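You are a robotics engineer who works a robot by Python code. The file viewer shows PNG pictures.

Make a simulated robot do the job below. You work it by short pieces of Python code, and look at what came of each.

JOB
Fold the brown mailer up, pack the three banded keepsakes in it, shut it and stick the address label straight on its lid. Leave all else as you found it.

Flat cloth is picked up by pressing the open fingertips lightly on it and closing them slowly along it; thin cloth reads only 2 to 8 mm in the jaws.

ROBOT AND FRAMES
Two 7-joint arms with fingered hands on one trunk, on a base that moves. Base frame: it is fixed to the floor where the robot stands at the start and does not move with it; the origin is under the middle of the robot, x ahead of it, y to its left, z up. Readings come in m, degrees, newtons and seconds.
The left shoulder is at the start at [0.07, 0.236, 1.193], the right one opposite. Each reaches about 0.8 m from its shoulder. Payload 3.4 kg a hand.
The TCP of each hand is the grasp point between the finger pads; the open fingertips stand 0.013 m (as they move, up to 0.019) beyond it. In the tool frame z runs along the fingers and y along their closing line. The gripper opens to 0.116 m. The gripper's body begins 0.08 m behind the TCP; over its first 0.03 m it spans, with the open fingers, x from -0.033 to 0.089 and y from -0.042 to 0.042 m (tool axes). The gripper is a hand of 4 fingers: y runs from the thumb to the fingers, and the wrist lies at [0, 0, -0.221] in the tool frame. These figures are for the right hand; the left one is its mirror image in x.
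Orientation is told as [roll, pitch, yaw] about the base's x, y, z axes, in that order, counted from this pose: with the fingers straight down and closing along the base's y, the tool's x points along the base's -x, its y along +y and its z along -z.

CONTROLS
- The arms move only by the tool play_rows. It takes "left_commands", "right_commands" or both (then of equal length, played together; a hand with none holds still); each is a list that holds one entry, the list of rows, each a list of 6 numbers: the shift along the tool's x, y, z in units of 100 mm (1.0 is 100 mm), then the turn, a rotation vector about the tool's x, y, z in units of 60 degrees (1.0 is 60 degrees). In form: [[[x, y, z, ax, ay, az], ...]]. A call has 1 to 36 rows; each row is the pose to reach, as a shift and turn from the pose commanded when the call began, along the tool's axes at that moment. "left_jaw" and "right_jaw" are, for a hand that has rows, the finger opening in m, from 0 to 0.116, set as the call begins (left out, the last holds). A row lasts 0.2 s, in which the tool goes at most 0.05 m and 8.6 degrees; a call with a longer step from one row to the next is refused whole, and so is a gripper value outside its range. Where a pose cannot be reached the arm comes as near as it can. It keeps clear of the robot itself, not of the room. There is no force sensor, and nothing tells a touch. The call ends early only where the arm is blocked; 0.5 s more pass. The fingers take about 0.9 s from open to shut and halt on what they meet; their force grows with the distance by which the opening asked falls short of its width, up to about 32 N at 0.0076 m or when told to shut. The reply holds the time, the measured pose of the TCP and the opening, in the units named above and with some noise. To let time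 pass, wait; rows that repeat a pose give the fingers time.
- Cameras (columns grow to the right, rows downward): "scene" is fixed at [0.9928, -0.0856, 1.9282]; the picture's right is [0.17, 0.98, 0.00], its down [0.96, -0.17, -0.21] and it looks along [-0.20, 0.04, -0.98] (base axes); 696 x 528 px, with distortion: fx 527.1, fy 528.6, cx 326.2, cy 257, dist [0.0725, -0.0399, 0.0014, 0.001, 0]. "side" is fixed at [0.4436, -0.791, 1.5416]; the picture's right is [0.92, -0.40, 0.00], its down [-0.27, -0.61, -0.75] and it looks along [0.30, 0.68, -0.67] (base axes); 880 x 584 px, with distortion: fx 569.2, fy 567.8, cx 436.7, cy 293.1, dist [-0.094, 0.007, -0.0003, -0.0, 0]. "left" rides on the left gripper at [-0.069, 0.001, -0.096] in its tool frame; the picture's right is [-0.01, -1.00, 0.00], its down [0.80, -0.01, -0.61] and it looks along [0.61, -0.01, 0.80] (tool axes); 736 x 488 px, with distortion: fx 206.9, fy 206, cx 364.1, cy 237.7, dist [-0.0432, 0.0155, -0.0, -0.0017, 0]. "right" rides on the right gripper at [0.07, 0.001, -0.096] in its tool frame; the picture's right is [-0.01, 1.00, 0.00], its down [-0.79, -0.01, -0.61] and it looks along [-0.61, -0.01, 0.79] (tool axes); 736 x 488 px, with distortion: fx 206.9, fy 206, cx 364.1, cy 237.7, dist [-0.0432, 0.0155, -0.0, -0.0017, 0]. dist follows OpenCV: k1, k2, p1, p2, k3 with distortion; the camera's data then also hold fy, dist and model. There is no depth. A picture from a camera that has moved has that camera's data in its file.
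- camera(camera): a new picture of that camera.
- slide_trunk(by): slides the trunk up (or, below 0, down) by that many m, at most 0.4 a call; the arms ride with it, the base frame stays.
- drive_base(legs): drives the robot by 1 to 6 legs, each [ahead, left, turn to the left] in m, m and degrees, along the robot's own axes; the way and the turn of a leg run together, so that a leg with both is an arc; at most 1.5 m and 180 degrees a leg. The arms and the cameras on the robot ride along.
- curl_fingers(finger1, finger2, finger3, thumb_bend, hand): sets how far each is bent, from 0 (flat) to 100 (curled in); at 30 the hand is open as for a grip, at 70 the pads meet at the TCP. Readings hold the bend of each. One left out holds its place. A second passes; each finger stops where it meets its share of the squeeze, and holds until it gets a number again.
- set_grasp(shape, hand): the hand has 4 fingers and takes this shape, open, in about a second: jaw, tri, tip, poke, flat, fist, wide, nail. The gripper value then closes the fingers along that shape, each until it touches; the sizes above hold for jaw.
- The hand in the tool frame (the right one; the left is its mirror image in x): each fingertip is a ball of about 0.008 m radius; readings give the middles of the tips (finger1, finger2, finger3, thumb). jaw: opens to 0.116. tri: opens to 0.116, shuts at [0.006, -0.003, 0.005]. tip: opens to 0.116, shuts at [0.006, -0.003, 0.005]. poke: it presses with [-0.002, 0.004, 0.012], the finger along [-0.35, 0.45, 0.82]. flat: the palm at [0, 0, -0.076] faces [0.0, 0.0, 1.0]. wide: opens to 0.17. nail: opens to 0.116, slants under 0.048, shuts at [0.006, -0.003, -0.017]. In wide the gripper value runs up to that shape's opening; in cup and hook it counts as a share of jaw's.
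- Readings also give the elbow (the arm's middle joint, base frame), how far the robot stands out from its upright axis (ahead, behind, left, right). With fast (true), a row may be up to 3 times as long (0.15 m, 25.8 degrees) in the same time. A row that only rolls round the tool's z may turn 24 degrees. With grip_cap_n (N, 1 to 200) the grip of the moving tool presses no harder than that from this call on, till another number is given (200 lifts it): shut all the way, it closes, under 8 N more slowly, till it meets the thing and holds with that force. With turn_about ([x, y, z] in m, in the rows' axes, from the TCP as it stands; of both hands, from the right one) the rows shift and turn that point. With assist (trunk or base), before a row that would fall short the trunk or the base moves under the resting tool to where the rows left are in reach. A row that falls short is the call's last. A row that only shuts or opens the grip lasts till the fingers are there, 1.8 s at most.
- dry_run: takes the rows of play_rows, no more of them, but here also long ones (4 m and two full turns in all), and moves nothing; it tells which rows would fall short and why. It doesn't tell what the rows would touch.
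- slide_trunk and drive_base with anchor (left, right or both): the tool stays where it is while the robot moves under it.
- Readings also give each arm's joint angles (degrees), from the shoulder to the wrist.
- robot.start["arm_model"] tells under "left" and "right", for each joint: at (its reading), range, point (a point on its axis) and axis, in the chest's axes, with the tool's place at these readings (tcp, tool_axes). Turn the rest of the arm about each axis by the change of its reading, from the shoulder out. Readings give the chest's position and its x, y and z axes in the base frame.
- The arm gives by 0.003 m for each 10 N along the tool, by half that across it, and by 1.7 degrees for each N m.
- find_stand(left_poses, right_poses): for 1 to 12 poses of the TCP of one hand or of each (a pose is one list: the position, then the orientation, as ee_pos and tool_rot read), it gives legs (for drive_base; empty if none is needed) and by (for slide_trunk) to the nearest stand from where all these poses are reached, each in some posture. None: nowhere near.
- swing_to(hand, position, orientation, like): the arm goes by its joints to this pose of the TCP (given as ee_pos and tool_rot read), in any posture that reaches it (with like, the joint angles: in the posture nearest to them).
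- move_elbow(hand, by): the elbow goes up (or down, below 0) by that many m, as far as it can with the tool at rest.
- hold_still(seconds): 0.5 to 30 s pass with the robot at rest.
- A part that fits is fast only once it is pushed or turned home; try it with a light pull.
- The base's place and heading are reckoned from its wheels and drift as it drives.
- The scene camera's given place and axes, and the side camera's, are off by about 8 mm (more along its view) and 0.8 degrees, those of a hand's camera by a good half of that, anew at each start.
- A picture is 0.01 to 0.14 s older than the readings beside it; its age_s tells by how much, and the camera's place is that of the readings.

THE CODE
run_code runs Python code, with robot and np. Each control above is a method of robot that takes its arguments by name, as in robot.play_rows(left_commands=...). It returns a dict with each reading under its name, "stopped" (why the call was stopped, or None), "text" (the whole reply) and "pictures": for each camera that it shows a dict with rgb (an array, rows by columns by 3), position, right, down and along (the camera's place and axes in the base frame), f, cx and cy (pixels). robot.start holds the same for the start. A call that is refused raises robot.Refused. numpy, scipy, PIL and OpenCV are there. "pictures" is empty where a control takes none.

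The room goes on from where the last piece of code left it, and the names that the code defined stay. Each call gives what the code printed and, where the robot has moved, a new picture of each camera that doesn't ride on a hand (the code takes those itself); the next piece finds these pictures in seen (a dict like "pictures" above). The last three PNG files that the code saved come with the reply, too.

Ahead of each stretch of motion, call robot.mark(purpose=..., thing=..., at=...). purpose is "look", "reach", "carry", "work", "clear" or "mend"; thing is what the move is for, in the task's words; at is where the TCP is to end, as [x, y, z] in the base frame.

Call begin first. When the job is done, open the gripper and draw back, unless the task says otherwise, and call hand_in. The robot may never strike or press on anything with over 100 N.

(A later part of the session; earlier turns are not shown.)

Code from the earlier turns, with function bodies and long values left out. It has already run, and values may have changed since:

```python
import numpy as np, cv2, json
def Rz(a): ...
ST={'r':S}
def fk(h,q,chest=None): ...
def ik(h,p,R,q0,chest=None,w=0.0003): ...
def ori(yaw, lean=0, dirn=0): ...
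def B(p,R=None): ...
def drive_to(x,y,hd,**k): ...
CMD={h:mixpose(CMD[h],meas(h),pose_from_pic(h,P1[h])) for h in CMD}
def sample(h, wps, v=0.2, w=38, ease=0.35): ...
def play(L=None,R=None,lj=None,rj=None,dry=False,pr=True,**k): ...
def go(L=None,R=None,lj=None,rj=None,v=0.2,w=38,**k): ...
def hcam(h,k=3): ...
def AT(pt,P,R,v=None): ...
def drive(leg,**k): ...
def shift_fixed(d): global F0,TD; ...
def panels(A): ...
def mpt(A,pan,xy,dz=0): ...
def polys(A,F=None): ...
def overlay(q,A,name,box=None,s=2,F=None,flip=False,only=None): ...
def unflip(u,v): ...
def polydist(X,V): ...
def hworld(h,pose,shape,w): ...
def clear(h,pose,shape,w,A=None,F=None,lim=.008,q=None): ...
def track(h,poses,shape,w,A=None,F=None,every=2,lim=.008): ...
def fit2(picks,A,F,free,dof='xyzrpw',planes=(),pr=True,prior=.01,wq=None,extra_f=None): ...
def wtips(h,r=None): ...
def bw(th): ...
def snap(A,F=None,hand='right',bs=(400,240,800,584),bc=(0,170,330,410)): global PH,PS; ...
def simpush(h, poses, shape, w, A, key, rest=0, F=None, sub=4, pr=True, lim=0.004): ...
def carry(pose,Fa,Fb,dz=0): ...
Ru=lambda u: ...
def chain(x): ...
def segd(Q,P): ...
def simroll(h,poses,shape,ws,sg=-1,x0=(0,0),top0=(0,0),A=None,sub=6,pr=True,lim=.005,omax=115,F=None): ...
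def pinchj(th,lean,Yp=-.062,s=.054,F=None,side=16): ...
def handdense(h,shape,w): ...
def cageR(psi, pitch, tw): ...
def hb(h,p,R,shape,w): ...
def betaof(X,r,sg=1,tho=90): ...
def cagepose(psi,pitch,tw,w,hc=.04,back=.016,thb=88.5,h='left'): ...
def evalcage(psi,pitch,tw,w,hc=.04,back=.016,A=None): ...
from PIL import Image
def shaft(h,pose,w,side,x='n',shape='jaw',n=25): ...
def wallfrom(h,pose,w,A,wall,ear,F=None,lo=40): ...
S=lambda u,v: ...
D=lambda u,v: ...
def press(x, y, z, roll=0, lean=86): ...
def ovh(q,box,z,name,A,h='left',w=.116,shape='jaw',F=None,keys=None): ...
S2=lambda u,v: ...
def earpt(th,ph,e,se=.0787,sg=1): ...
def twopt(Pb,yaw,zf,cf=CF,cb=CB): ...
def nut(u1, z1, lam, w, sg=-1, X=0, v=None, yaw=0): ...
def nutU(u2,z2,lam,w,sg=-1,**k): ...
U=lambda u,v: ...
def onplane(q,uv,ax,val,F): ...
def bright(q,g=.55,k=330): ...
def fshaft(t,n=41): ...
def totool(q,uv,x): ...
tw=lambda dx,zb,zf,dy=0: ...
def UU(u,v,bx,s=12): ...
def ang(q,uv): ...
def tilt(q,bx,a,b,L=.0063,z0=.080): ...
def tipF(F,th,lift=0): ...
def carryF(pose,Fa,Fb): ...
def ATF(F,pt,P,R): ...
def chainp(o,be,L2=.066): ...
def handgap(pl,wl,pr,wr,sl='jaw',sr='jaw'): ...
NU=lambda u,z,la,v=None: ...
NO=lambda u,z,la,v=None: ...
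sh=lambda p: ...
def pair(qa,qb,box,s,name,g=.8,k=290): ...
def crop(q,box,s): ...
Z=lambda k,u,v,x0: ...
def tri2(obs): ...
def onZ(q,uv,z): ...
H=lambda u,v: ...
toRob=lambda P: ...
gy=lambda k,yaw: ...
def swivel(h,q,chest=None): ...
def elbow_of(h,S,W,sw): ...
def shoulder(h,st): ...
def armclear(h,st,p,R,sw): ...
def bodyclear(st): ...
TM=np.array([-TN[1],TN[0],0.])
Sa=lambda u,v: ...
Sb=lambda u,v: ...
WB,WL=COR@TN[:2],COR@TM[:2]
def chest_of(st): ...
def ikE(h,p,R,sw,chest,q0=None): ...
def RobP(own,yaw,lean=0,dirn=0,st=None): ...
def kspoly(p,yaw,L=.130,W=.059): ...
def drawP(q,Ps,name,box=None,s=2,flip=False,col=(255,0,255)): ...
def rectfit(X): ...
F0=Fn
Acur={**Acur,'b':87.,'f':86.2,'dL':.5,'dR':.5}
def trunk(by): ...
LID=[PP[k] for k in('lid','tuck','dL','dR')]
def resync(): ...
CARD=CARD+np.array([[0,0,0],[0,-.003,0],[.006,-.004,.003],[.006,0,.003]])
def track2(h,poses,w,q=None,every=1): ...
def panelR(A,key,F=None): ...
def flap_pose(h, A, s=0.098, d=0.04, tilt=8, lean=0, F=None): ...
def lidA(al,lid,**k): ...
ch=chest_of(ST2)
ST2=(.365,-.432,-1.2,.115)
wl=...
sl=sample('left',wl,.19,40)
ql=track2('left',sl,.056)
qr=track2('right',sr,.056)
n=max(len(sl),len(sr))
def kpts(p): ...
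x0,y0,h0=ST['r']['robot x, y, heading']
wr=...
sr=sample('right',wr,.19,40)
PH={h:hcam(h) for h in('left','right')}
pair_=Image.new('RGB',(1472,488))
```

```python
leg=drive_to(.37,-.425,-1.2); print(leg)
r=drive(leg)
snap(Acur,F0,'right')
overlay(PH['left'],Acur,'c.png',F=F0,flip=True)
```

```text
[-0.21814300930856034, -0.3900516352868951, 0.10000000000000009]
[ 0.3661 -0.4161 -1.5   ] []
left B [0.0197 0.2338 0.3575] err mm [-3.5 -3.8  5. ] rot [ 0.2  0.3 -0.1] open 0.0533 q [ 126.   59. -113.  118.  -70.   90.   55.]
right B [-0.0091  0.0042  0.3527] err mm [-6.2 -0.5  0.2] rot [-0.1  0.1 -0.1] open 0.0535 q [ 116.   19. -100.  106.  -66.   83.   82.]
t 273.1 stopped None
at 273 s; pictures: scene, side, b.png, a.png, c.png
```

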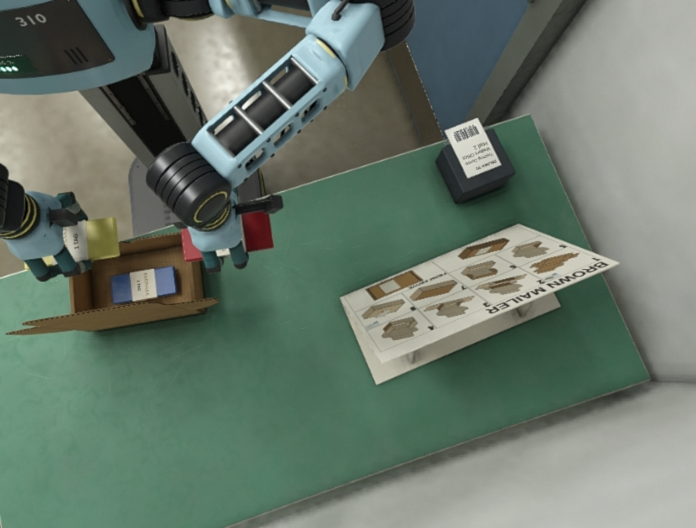

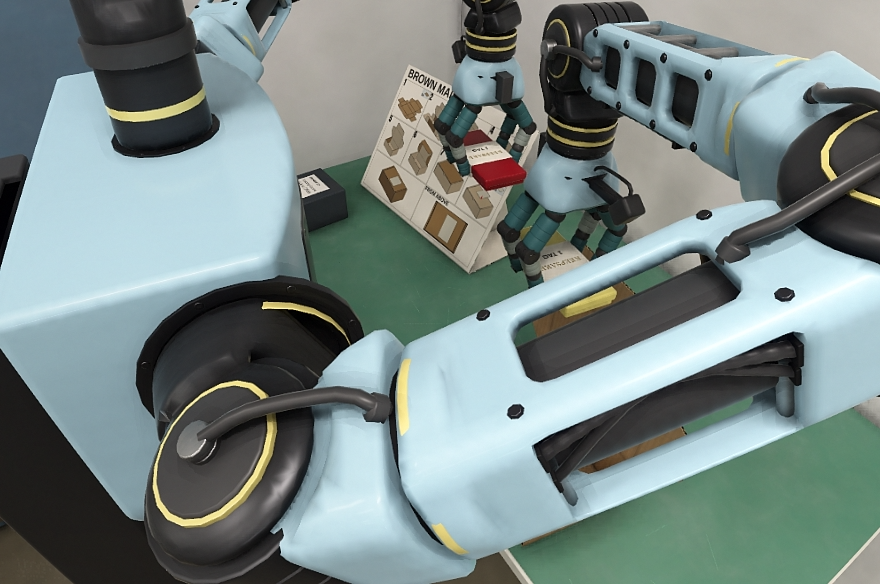

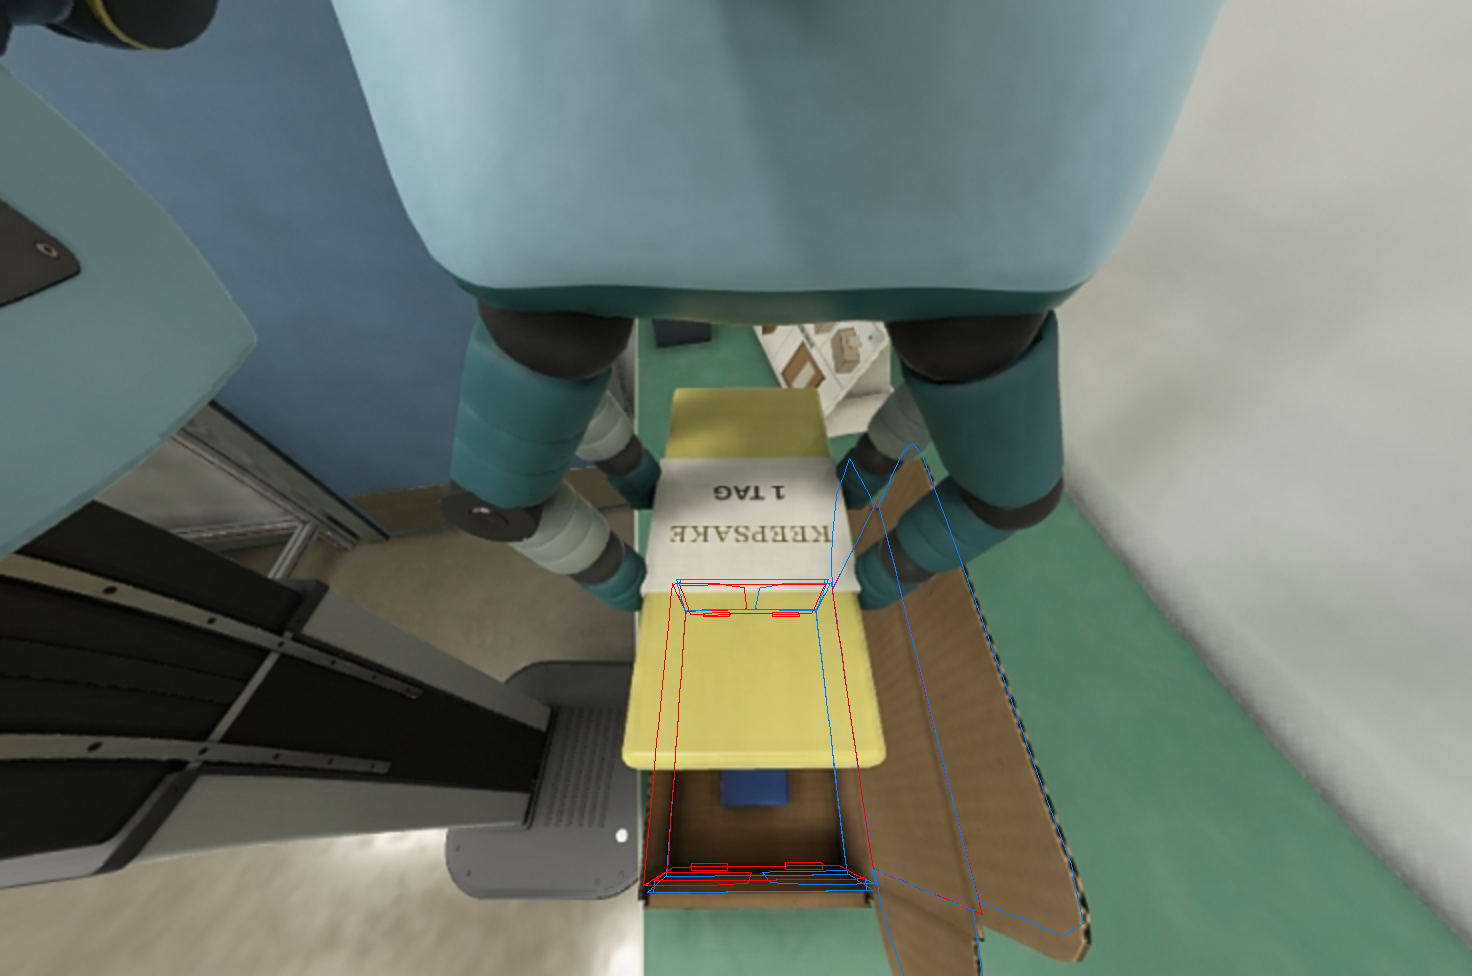

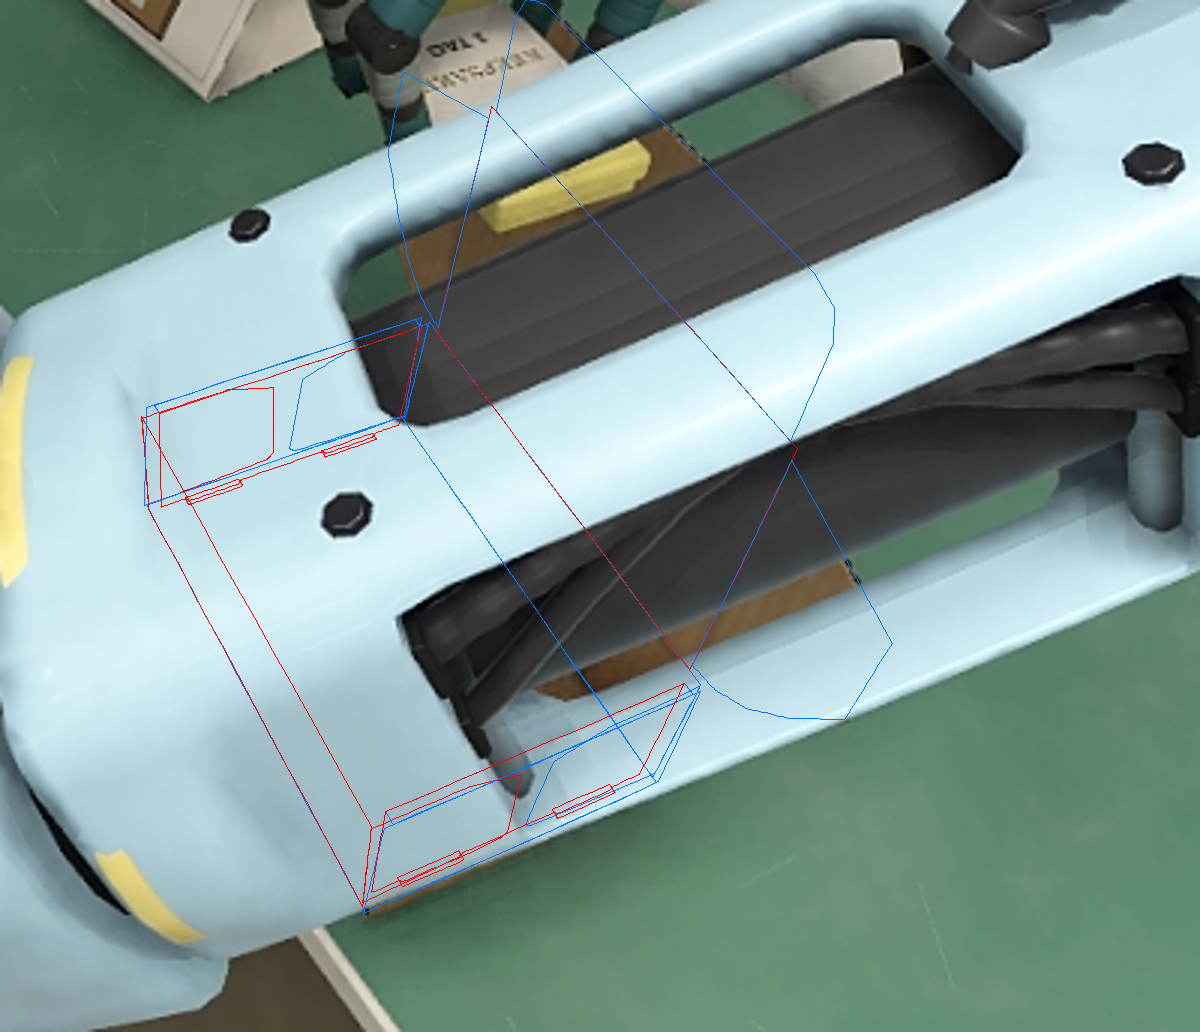

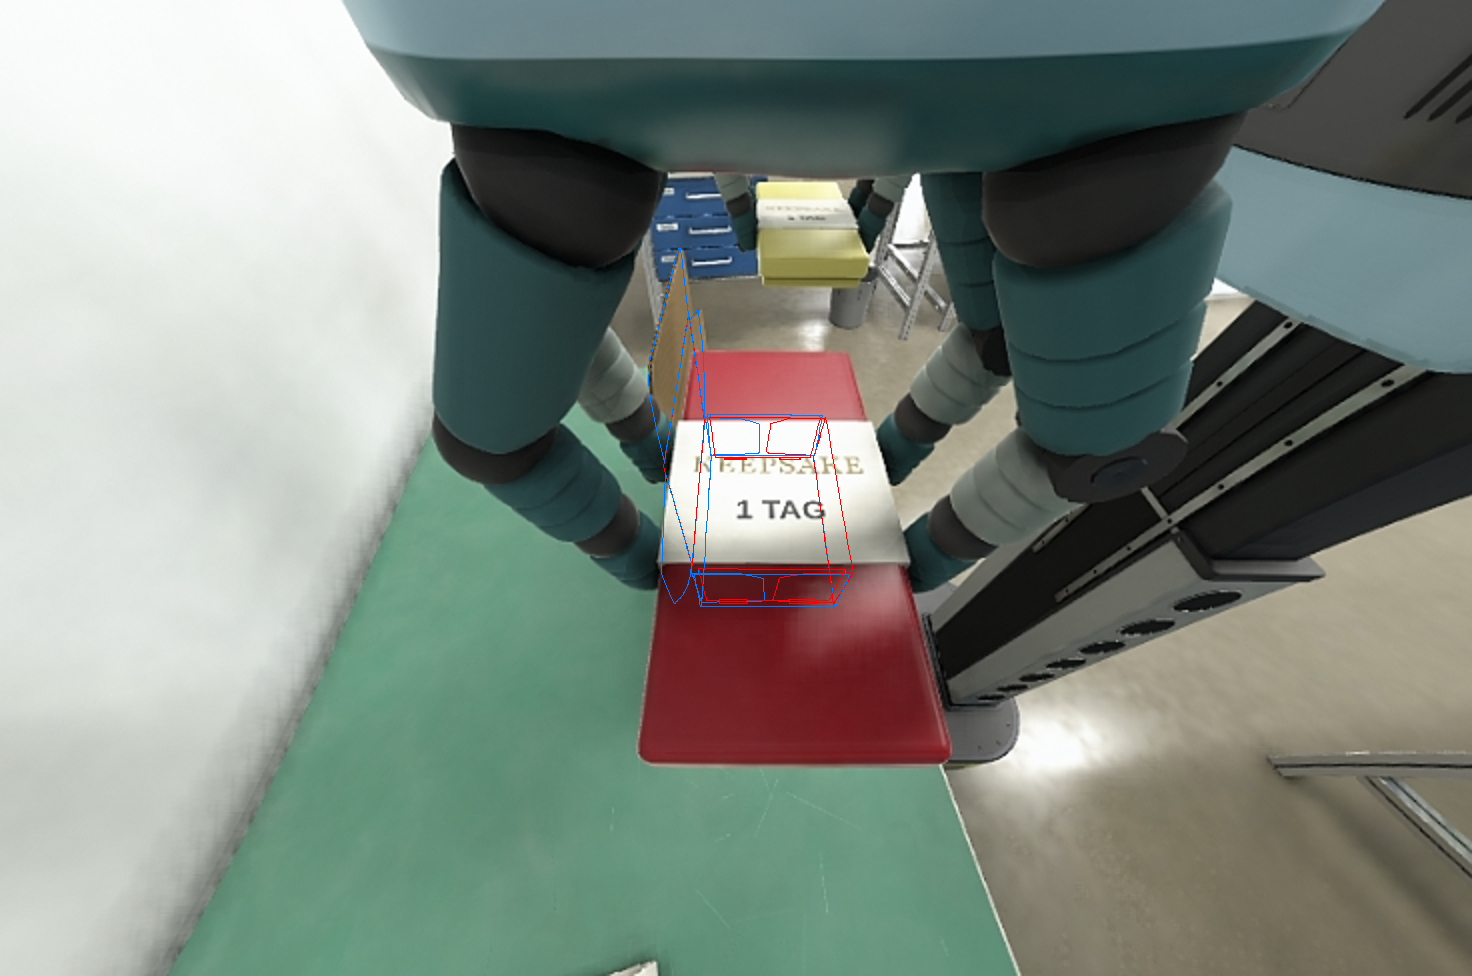

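```python
q=PH['right']
im=Image.fromarray(q['rgb']).rotate(180).crop((300,370,570,488)).resize((1620,708),Image.BICUBIC); im.save('a.png')
pk=[(q,unflip(649,908),'oR',(-.077,-.1975),-.0022),(q,unflip(873,906),'oR',(.077,-.1975),-.0022),(q,unflip(982,938),'tuck',(.302,-.104)),(q,unflip(1088,935),'tuck',(.374,-.085)),
    (q,unflip(1010,705),'tuck',((.374,-.08),(.374,.08))),(q,unflip(966,570),'tuck',((.374,-.08),(.374,.08))),(q,unflip(721,805),'base',(-.030,-.064),.016),(q,unflip(789,805),'base',(.029,-.064),.016),
    (PH['left'],unflip(652,355),'tuck',((.374,-.08),(.374,.08))),(PH['left'],unflip(672,275),'tuck',((.374,-.08),(.374,.08)))]
Fn,An=fit2(pk,Acur,F0,[],'xyw'); Fn2,An=fit2(pk,Acur,F0,[],'xyzw'); print(Fn[0]-F0[0])
```

```text
pose [ 0.7543 -0.4468  0.8225] [ 0.    0.   -2.53] {} res [ 3.1  4.   1.1 12.1  0.9  0.3  1.3  2.   2.2  0.6] []
pose [ 0.7553 -0.4471  0.8202] [ 0.    0.   -2.66] {} res [ 2.2  4.1  1.  11.9  0.5  0.1  1.4  2.2  2.4  0.5] []
[ 0.0007 -0.0079  0.    ]
at 273 s; pictures: a.png
```

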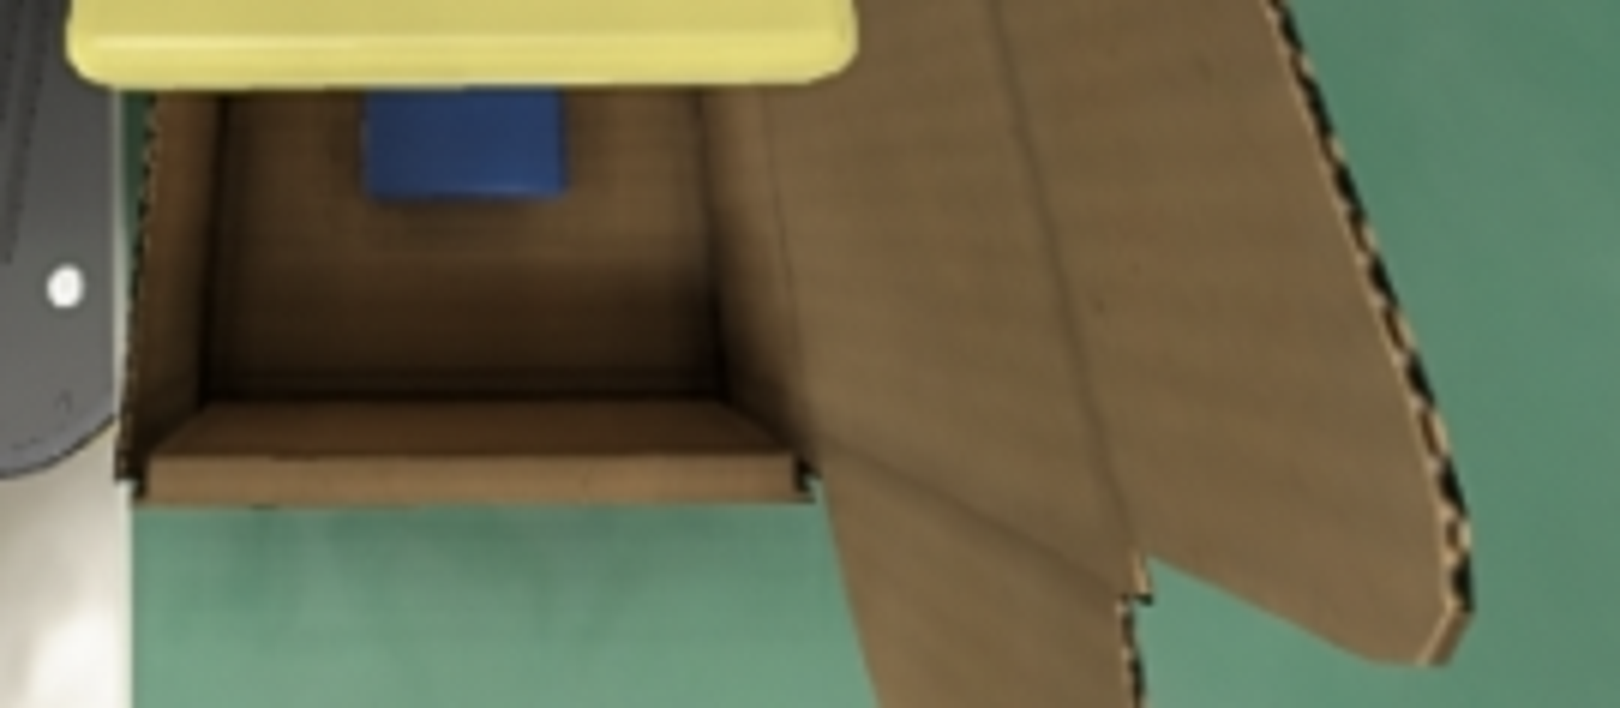

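```python
shift_fixed([.0007,-.007,0]); CARD=CARD+[.0007,-.007,0]
OFF={'left':np.array([-.0006,-.0005,.002]),'right':np.array([0,.0005,-.001])}; resync()
PP=polys(Acur,F0); LID=[PP[k] for k in('lid','tuck','dL','dR')]
wr=[AT((0,0,0),(-.005,.002,.2),ori(90)),AT((0,0,0),(-.002,.001,.072),ori(90))]
sr=sample('right',wr,.2,40); track('right',sr,'jaw',.056,Acur,F0,lim=.015)
print([handgap(CMD['left'],.056,p,.056)[0] for p in sr])
r=play(R=sr)
snap(Acur,F0,'right')
```

```text
r 0 [ 115.   20. -101.  106.  -67.   82.   82.] 0.0 0.0 []
  r 2 [ 109.   19. -108.  108.  -75.   74.   84.] 0.0 0.0 []
  r 4 [ 102.   17. -115.  106.  -84.   67.   85.] 0.0 0.0 []
  r 6 [  93.   13. -121.  100.  -92.   60.   86.] 0.0 0.0 []
  r 8 [  88.   11. -123.   95.  -95.   57.   86.] 0.0 0.0 []
[111, 117, 129, 128, 133, 145, 153, 157, 160]
left B [0.0204 0.2422 0.3566] err mm [0.7 0.6 1.4] rot [0.2 0.3 0. ] open 0.0533 q [ 126.   59. -113.  118.  -70.   90.   55.]
right B [-0.0028  0.0045  0.0696] err mm [-0.8  3.5 -2.4] rot [-0.2  0.2 -0.3] open 0.0534 q [  89.   10. -124.   96.  -94.   56.   87.]
t 275.6 stopped None
at 276 s; pictures: scene, side, b.png, a.png, c.png
```

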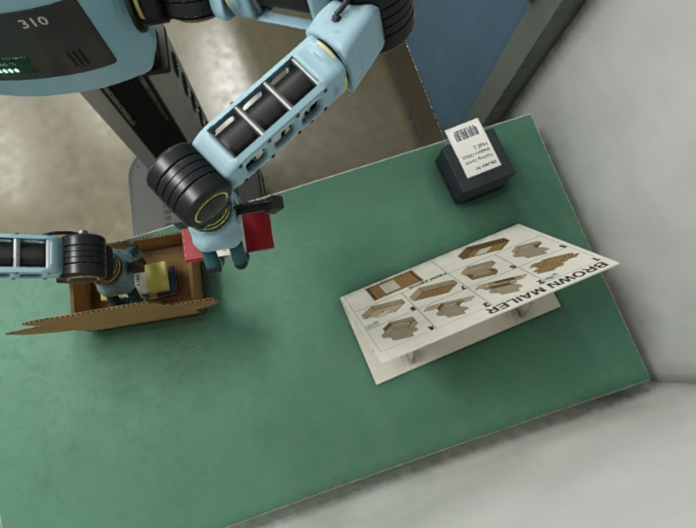

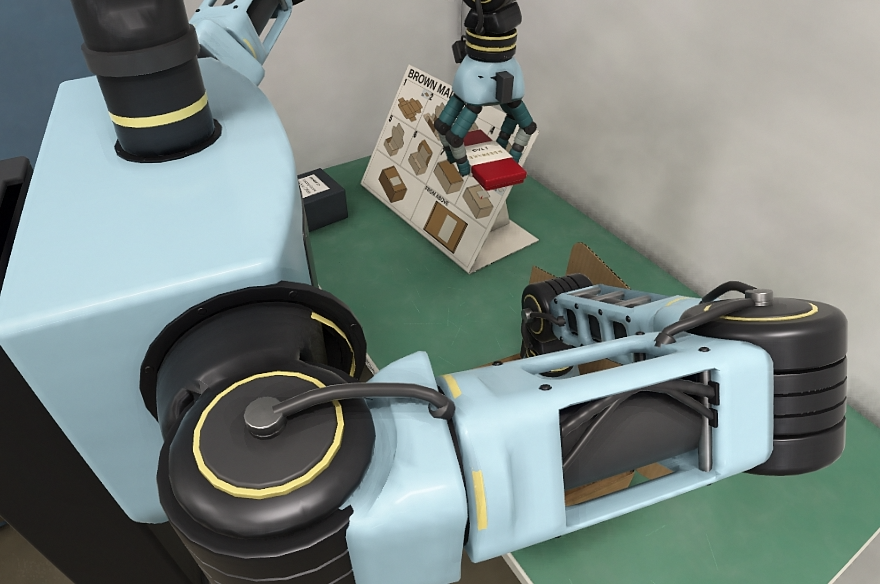

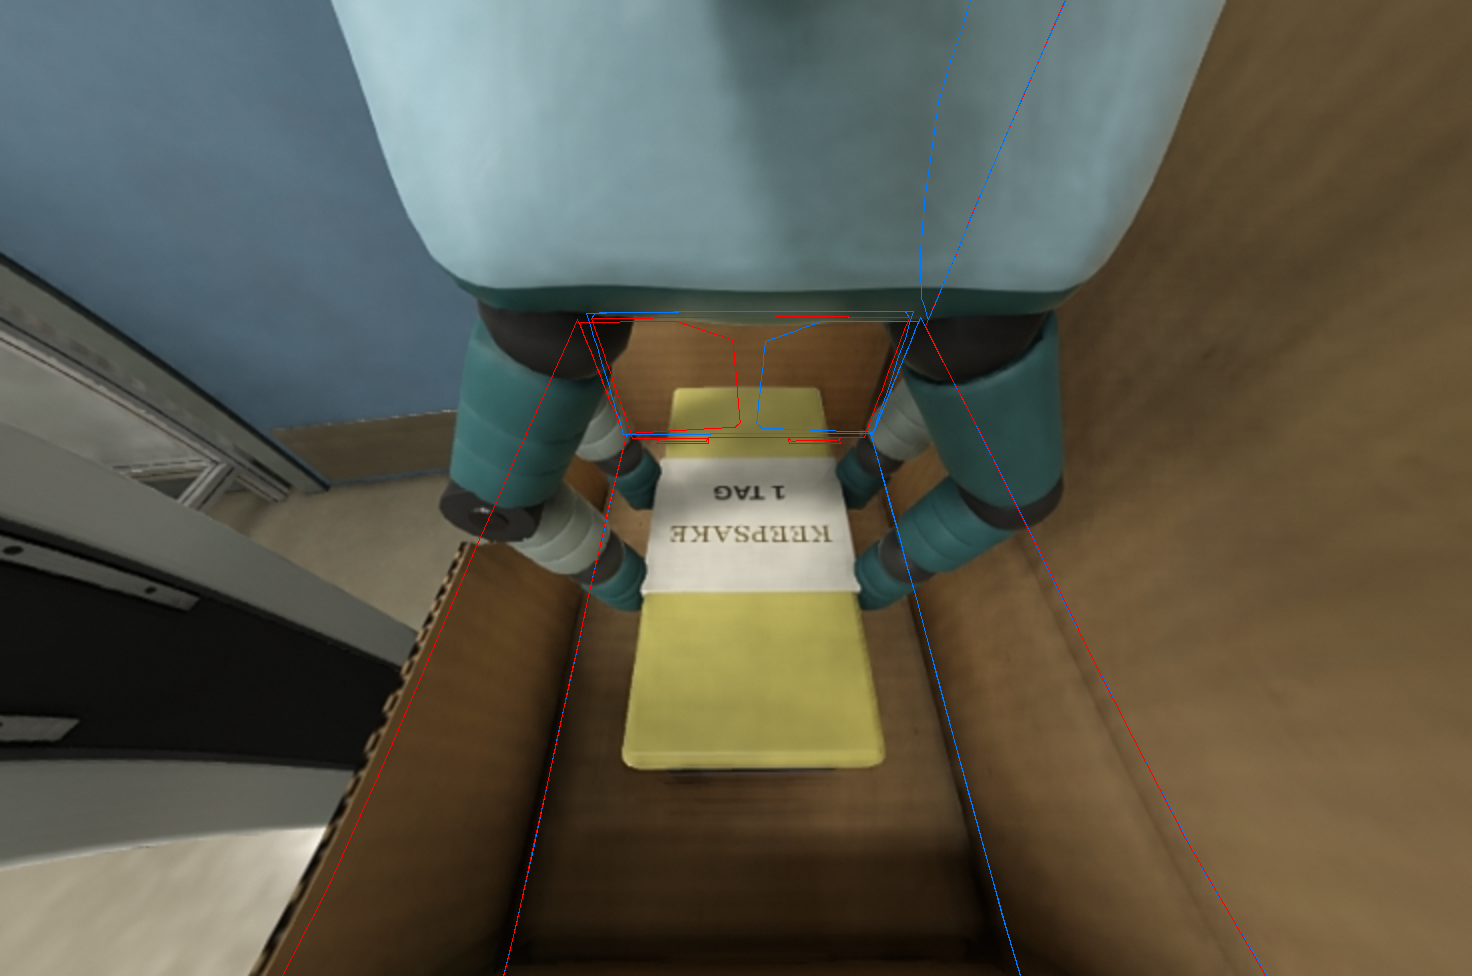

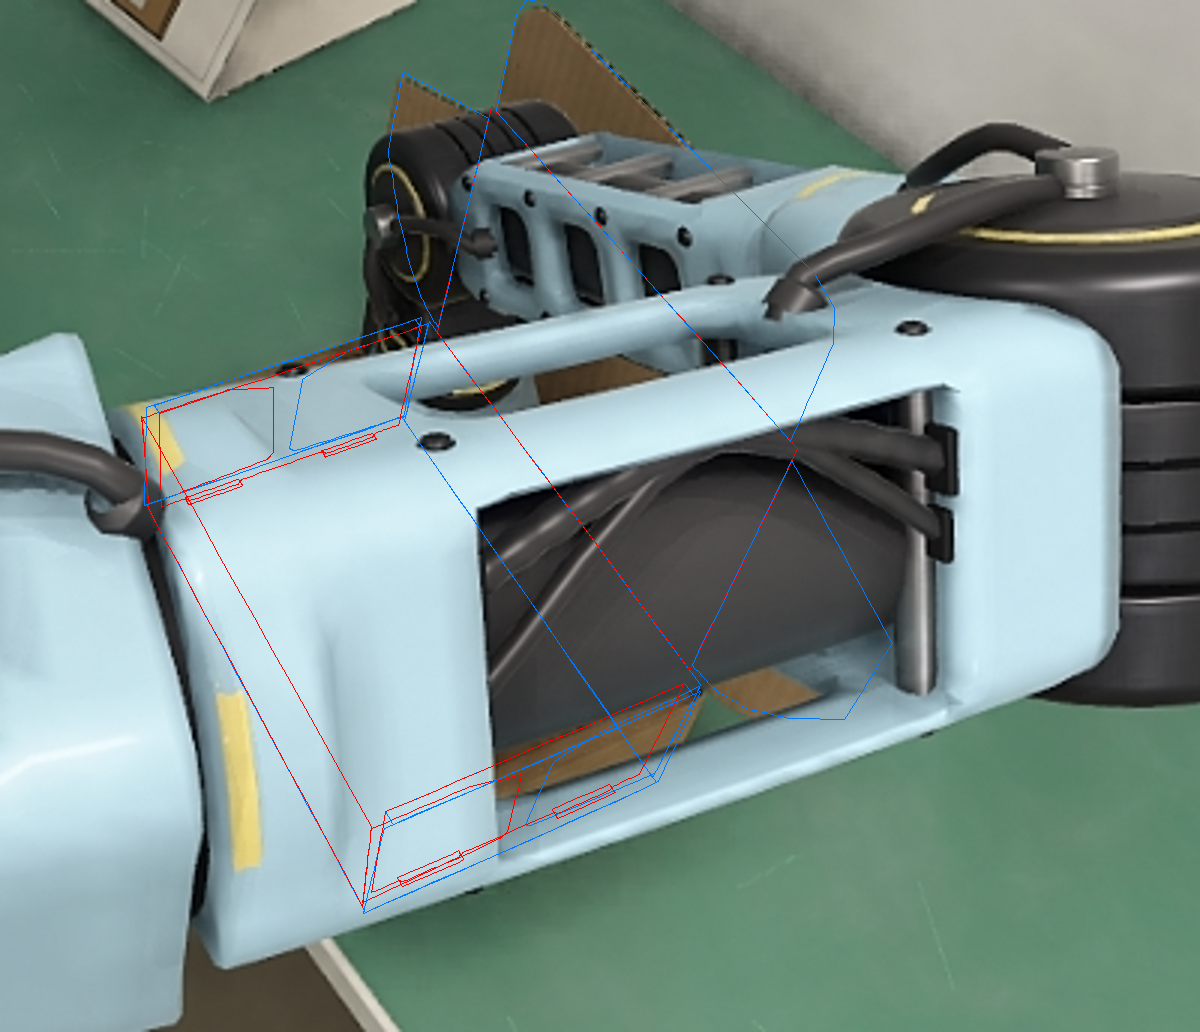

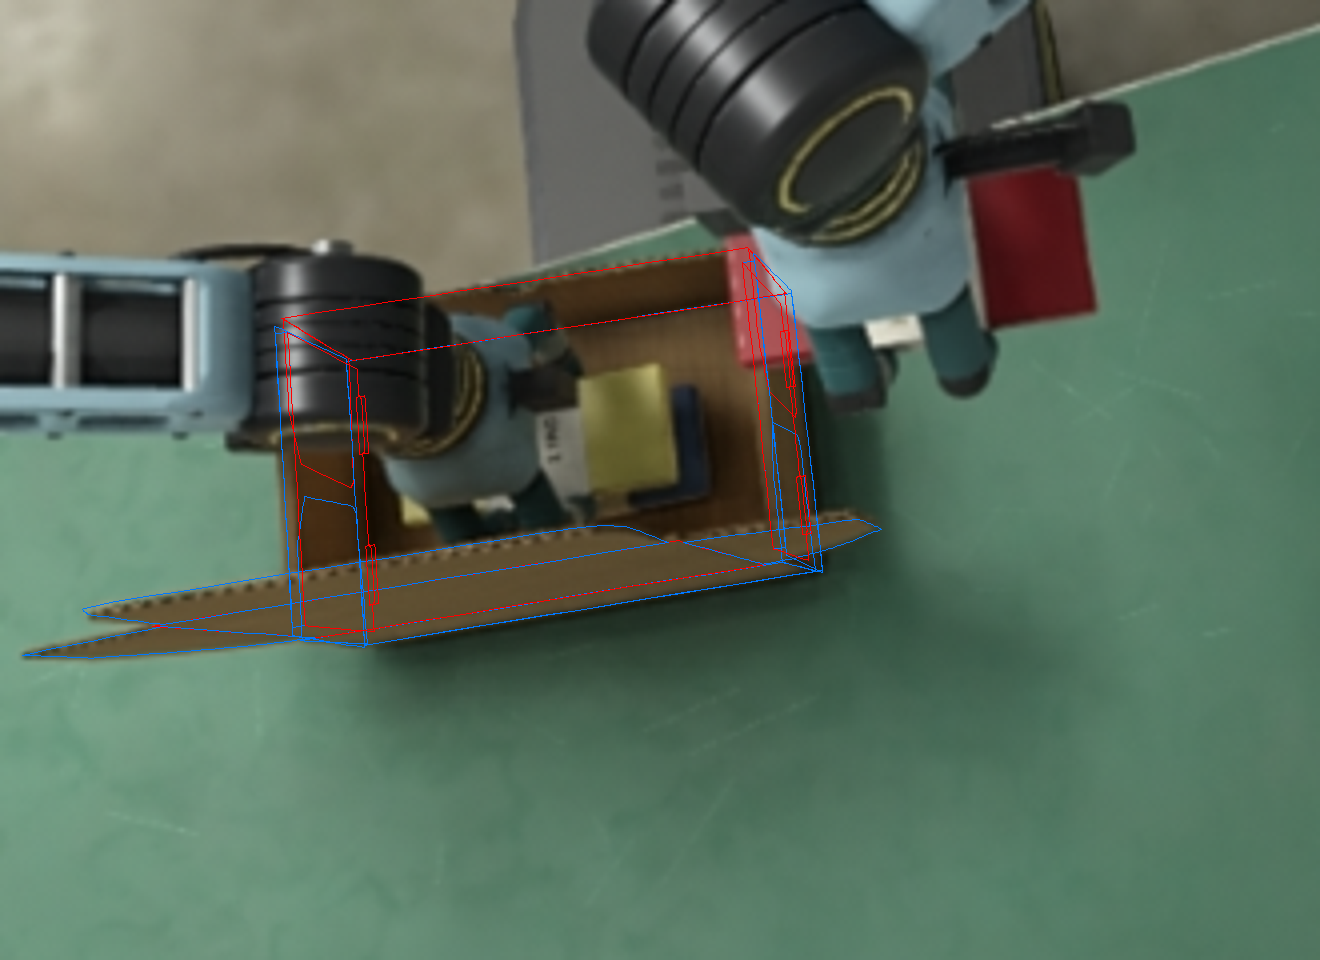

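```python
q=PH['right']; LF=((-.1535,-.1),(-.1535,.1)); LB=((.1535,-.1),(.1535,.1))
pk2=[(q,unflip(464,549),'f',LF,-.0011),(q,unflip(330,830),'f',LF,-.0011),(q,unflip(262,970),'f',LF,-.0011),(q,unflip(1032,560),'b',LB),(q,unflip(1200,910),'b',LB),(q,unflip(586,595),'base',((-.0757,-.1),(-.0757,.1))),(q,unflip(507,930),'base',((-.0757,-.1),(-.0757,.1))),(q,unflip(910,600),'base',((.0757,-.1),(.0757,.1))),(q,unflip(985,915),'base',((.0757,-.1),(.0757,.1)))]
Fn,An=fit2(pk2,Acur,F0,[],'xw')
d=Fn[0]-F0[0]; print(d)
shift_fixed(d*.8); CARD=CARD+d*.8
fin=AT((0,0,0),(.0003,-.002,.0328),ori(90))
r=go(R=[fin],v=.08)
r=play(R=[fin],rj=.074)
print(((wtips('right')-F0[0])@F0[1]).round(4))
PH['right']=hcam('right'); overlay(PH['right'],Acur,'b.png',F=F0,flip=True)
```

```text
pose [ 0.7519 -0.4458  0.8225] [ 0.    0.   -1.97] {} res [0.4 0.1 1.1 0.8 1.  1.  1.6 0.5 1.5] []
[-0.0025  0.0001  0.    ]
left B [0.0205 0.2422 0.356 ] err mm [-1.2  0.6  0.8] rot [0.2 0.3 0. ] open 0.0533 q [ 126.   59. -113.  118.  -70.   90.   55.]
right B [ 0.0017 -0.0003  0.0325] err mm [ 1.4  1.7 -0.3] rot [-0.1  0.1 -0.3] open 0.0536 q [  84.    9. -126.   90.  -97.   53.   86.]
t 277.1 stopped None
left B [0.0214 0.2417 0.3563] err mm [-0.3  0.   1.1] rot [0.2 0.3 0. ] open 0.0533 q [ 126.   59. -113.  118.  -70.   90.   55.]
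right B [ 0.002  -0.0004  0.03  ] err mm [ 1.7  1.6 -2.8] rot [-0.2  0.2 -0.3] open 0.073 q [  84.    8. -126.   90.  -97.   53.   86.]
t 278.2 stopped None
[[-0.0431 -0.019   0.0256]
 [-0.0432  0.0187  0.025 ]
 [ 0.0472  0.0183  0.0253]
 [ 0.0478 -0.0198  0.0264]]
at 278 s; pictures: scene, side, b.png
```

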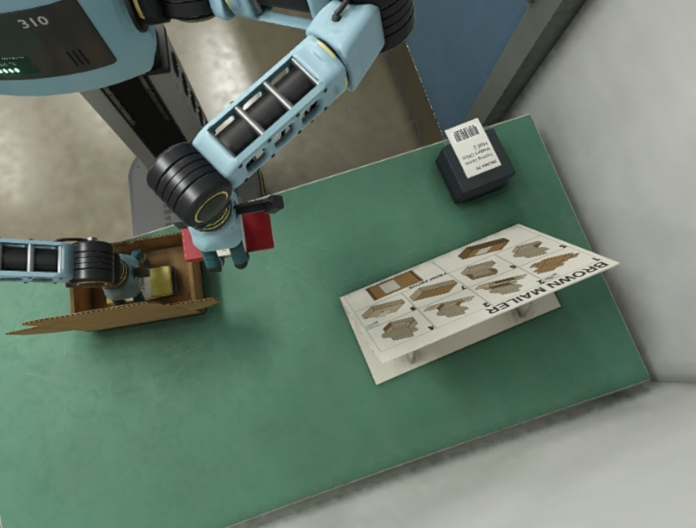

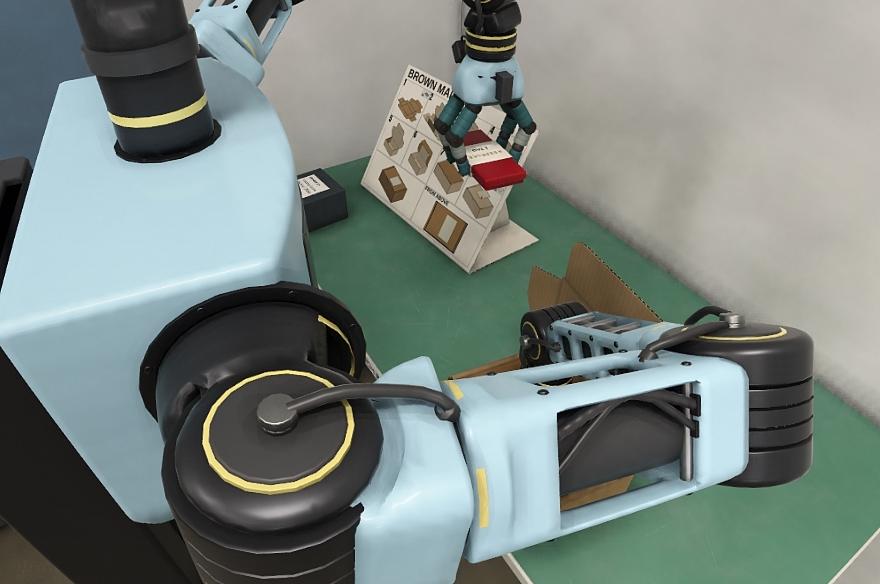

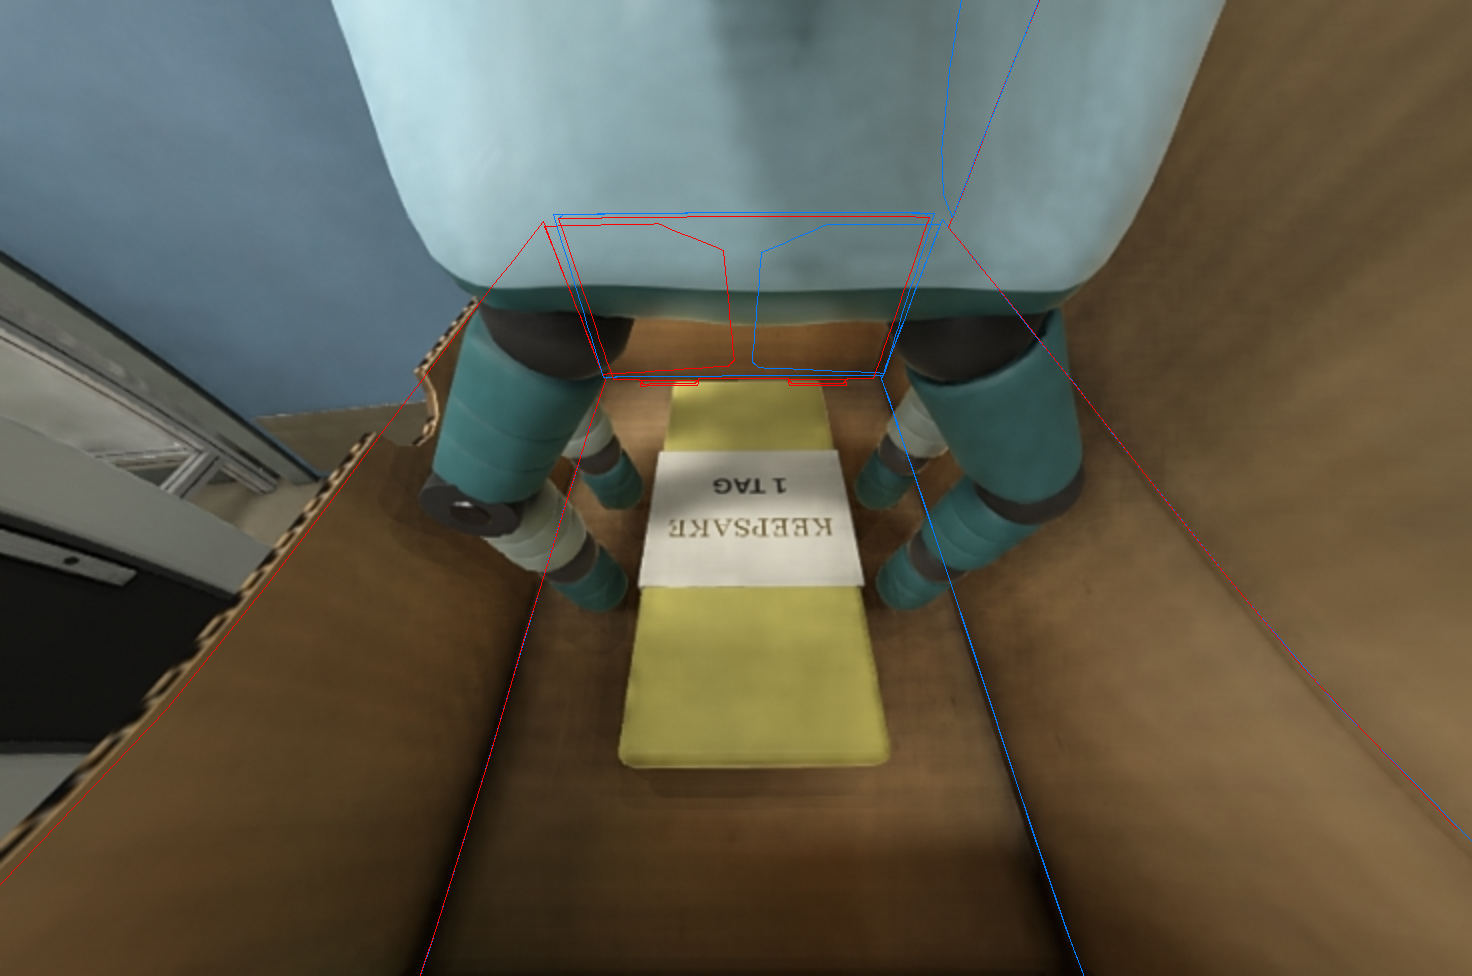

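```python
GP={'left':np.array([.019,0,.005]),'right':np.array([-.019,0,.005])}
RG={'left':ori(90,35,90),'right':ori(90,35,270)}
e=mpt(Acur,'dR',(.1535+.10,-.1765),-.0011); print(e)
wr=[AT((0,0,0),(0,-.003,.085),ori(90)),AT((0,0,0),(-.006,-.035,.13),ori(90,5,270)),AT((0,0,0),(-.005,-.15,.16),ori(90,22,270)),AT((0,0,0),(.035,-.222,.167),ori(90,32,270)),AT(GP['right'],(e[0],-.208,e[2]),RG['right'])]
sr=sample('right',wr,.2,40)
wl=[AT((0,0,0),(.008,.2,.32),ori(90),.08),AT((0,0,0),(-.004,.06,.22),ori(90)),AT((0,0,0),(-.002,.008,.14),ori(90)),AT((0,0,0),(0,.002,.085),ori(90))]
sl=sample('left',wl,.2,40); print(len(sl),len(sr))
track('right',sr,'jaw',.074,Acur,F0,every=1,lim=.015); track('left',sl,'jaw',.056,Acur,F0,every=1,lim=.015)
n=max(len(sl),len(sr)); print([handgap(sl[min(i,len(sl)-1)],.056,sr[min(i,len(sr)-1)],.074)[0] for i in range(n)])
```

```text
[ 0.0846 -0.1765  0.1776]
14 11
  r 0 [  86.   10. -126.   92.  -97.   54.   85.] 0.0 0.0 ['f:mid+n 14', 'b:mid-c 12', 'lid:mid-c 11']
  r 1 [  90.   12. -124.   97.  -94.   57.   86.] 0.0 0.0 ['lid:mid-c 13']
  r 2 [  95.   19. -122.  105.  -93.   57.   85.] 0.0 0.0 []
  r 3 [  98.   30. -122.  113.  -93.   54.   81.] 0.0 0.0 []
  r 4 [ 100.   43. -124.  119.  -92.   51.   72.] 0.0 0.0 []
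  r 5 [ 101.   55. -125.  121.  -88.   49.   60.] 0.0 0.0 []
  r 6 [ 100.   66. -124.  120.  -81.   49.   44.] 0.0 0.0 []
  r 7 [  99.   72. -122.  114.  -71.   50.   29.] 0.0 0.0 []
  r 8 [  95.   71. -119.  104.  -60.   53.   15.] 0.0 0.0 []
  r 9 [  93.   66. -116.   94.  -53.   55.    9.] 0.0 0.0 []
  r 10 [  92.   64. -115.   91.  -51.   56.    7.] 0.0 0.0 []
  l 0 [ 126.   58. -113.  118.  -70.   89.   56.] 0.0 0.0 []
  l 1 [ 125.   57. -113.  119.  -71.   88.   57.] 0.0 0.0 []
  l 2 [ 124.   56. -113.  120.  -71.   86.   60.] 0.0 0.0 []
  l 3 [ 123.   54. -114.  121.  -72.   84.   62.] 0.0 0.0 []
  l 4 [ 121.   51. -114.  122.  -73.   81.   66.] 0.0 0.0 []
  l 5 [ 118.   45. -114.  121.  -75.   77.   71.] 0.0 0.0 []
  l 6 [ 115.   38. -114.  120.  -76.   74.   76.] 0.0 0.0 []
  l 7 [ 112.   31. -114.  117.  -78.   71.   80.] 0.0 0.0 []
  l 8 [ 108.   24. -115.  113.  -80.   68.   84.] 0.0 0.0 []
  l 9 [ 104.   18. -116.  108.  -83.   66.   86.] 0.0 0.0 []
  l 10 [ 100.   12. -117.  103.  -85.   64.   87.] 0.0 0.0 []
  l 11 [  96.    8. -120.   98.  -88.   61.   88.] 0.0 0.0 []
  l 12 [  92.    6. -122.   94.  -90.   58.   88.] 0.0 0.0 []
  l 13 [  91.    6. -122.   92.  -91.   58.   87.] 0.0 0.0 []
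[167, 148, 156, 181, 214, 237, 249, 248, 239, 211, 187, 167, 158, 157]
at 278 s; pictures: none, as the robot has not moved
```

```python
wr=[AT((0,0,0),(0,-.003,.085),ori(90)),AT((0,0,0),(-.006,-.035,.13),ori(90,5,270)),AT((0,0,0),(-.005,-.14,.158),ori(90,20,270)),AT((0,0,0),(.012,-.20,.165),ori(90,28,270))]
sr=sample('right',wr,.14,30)
wl=[AT((0,0,0),(.008,.2,.32),ori(90),.12),AT((0,0,0),(-.004,.06,.22),ori(90)),AT((0,0,0),(-.002,.008,.14),ori(90)),AT((0,0,0),(0,.002,.085),ori(90))]
sl=sample('left',wl,.2,40); n=max(len(sl),len(sr)); print([handgap(sl[min(i,len(sl)-1)],.056,sr[min(i,len(sr)-1)],.074)[0] for i in range(n)])
robot.mark(purpose='carry',thing='red banded keepsake',at=[float(x) for x in B((0,0,.05))])
r=play(sl,sr)
snap(Acur,F0,'left'); overlay(PH['right'],Acur,'a.png',F=F0,flip=True)
```

```text
[167, 145, 127, 114, 103, 109, 119, 122, 121, 131, 136, 131, 129]
left B [-0.0025  0.0034  0.0834] err mm [-2.5  1.4 -1.6] rot [ 0.3  0.3 -0.3] open 0.0528 q [  91.    6. -123.   94.  -91.   58.   88.]
right B [ 0.0136 -0.1993  0.1615] err mm [ 1.6  0.7 -3.5] rot [-0.1  0.   0.1] open 0.073 q [  98.   72. -122.  115.  -72.   50.   29.]
t 282.1 stopped None
at 282 s; pictures: scene, side, b.png, c.png, a.png
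```

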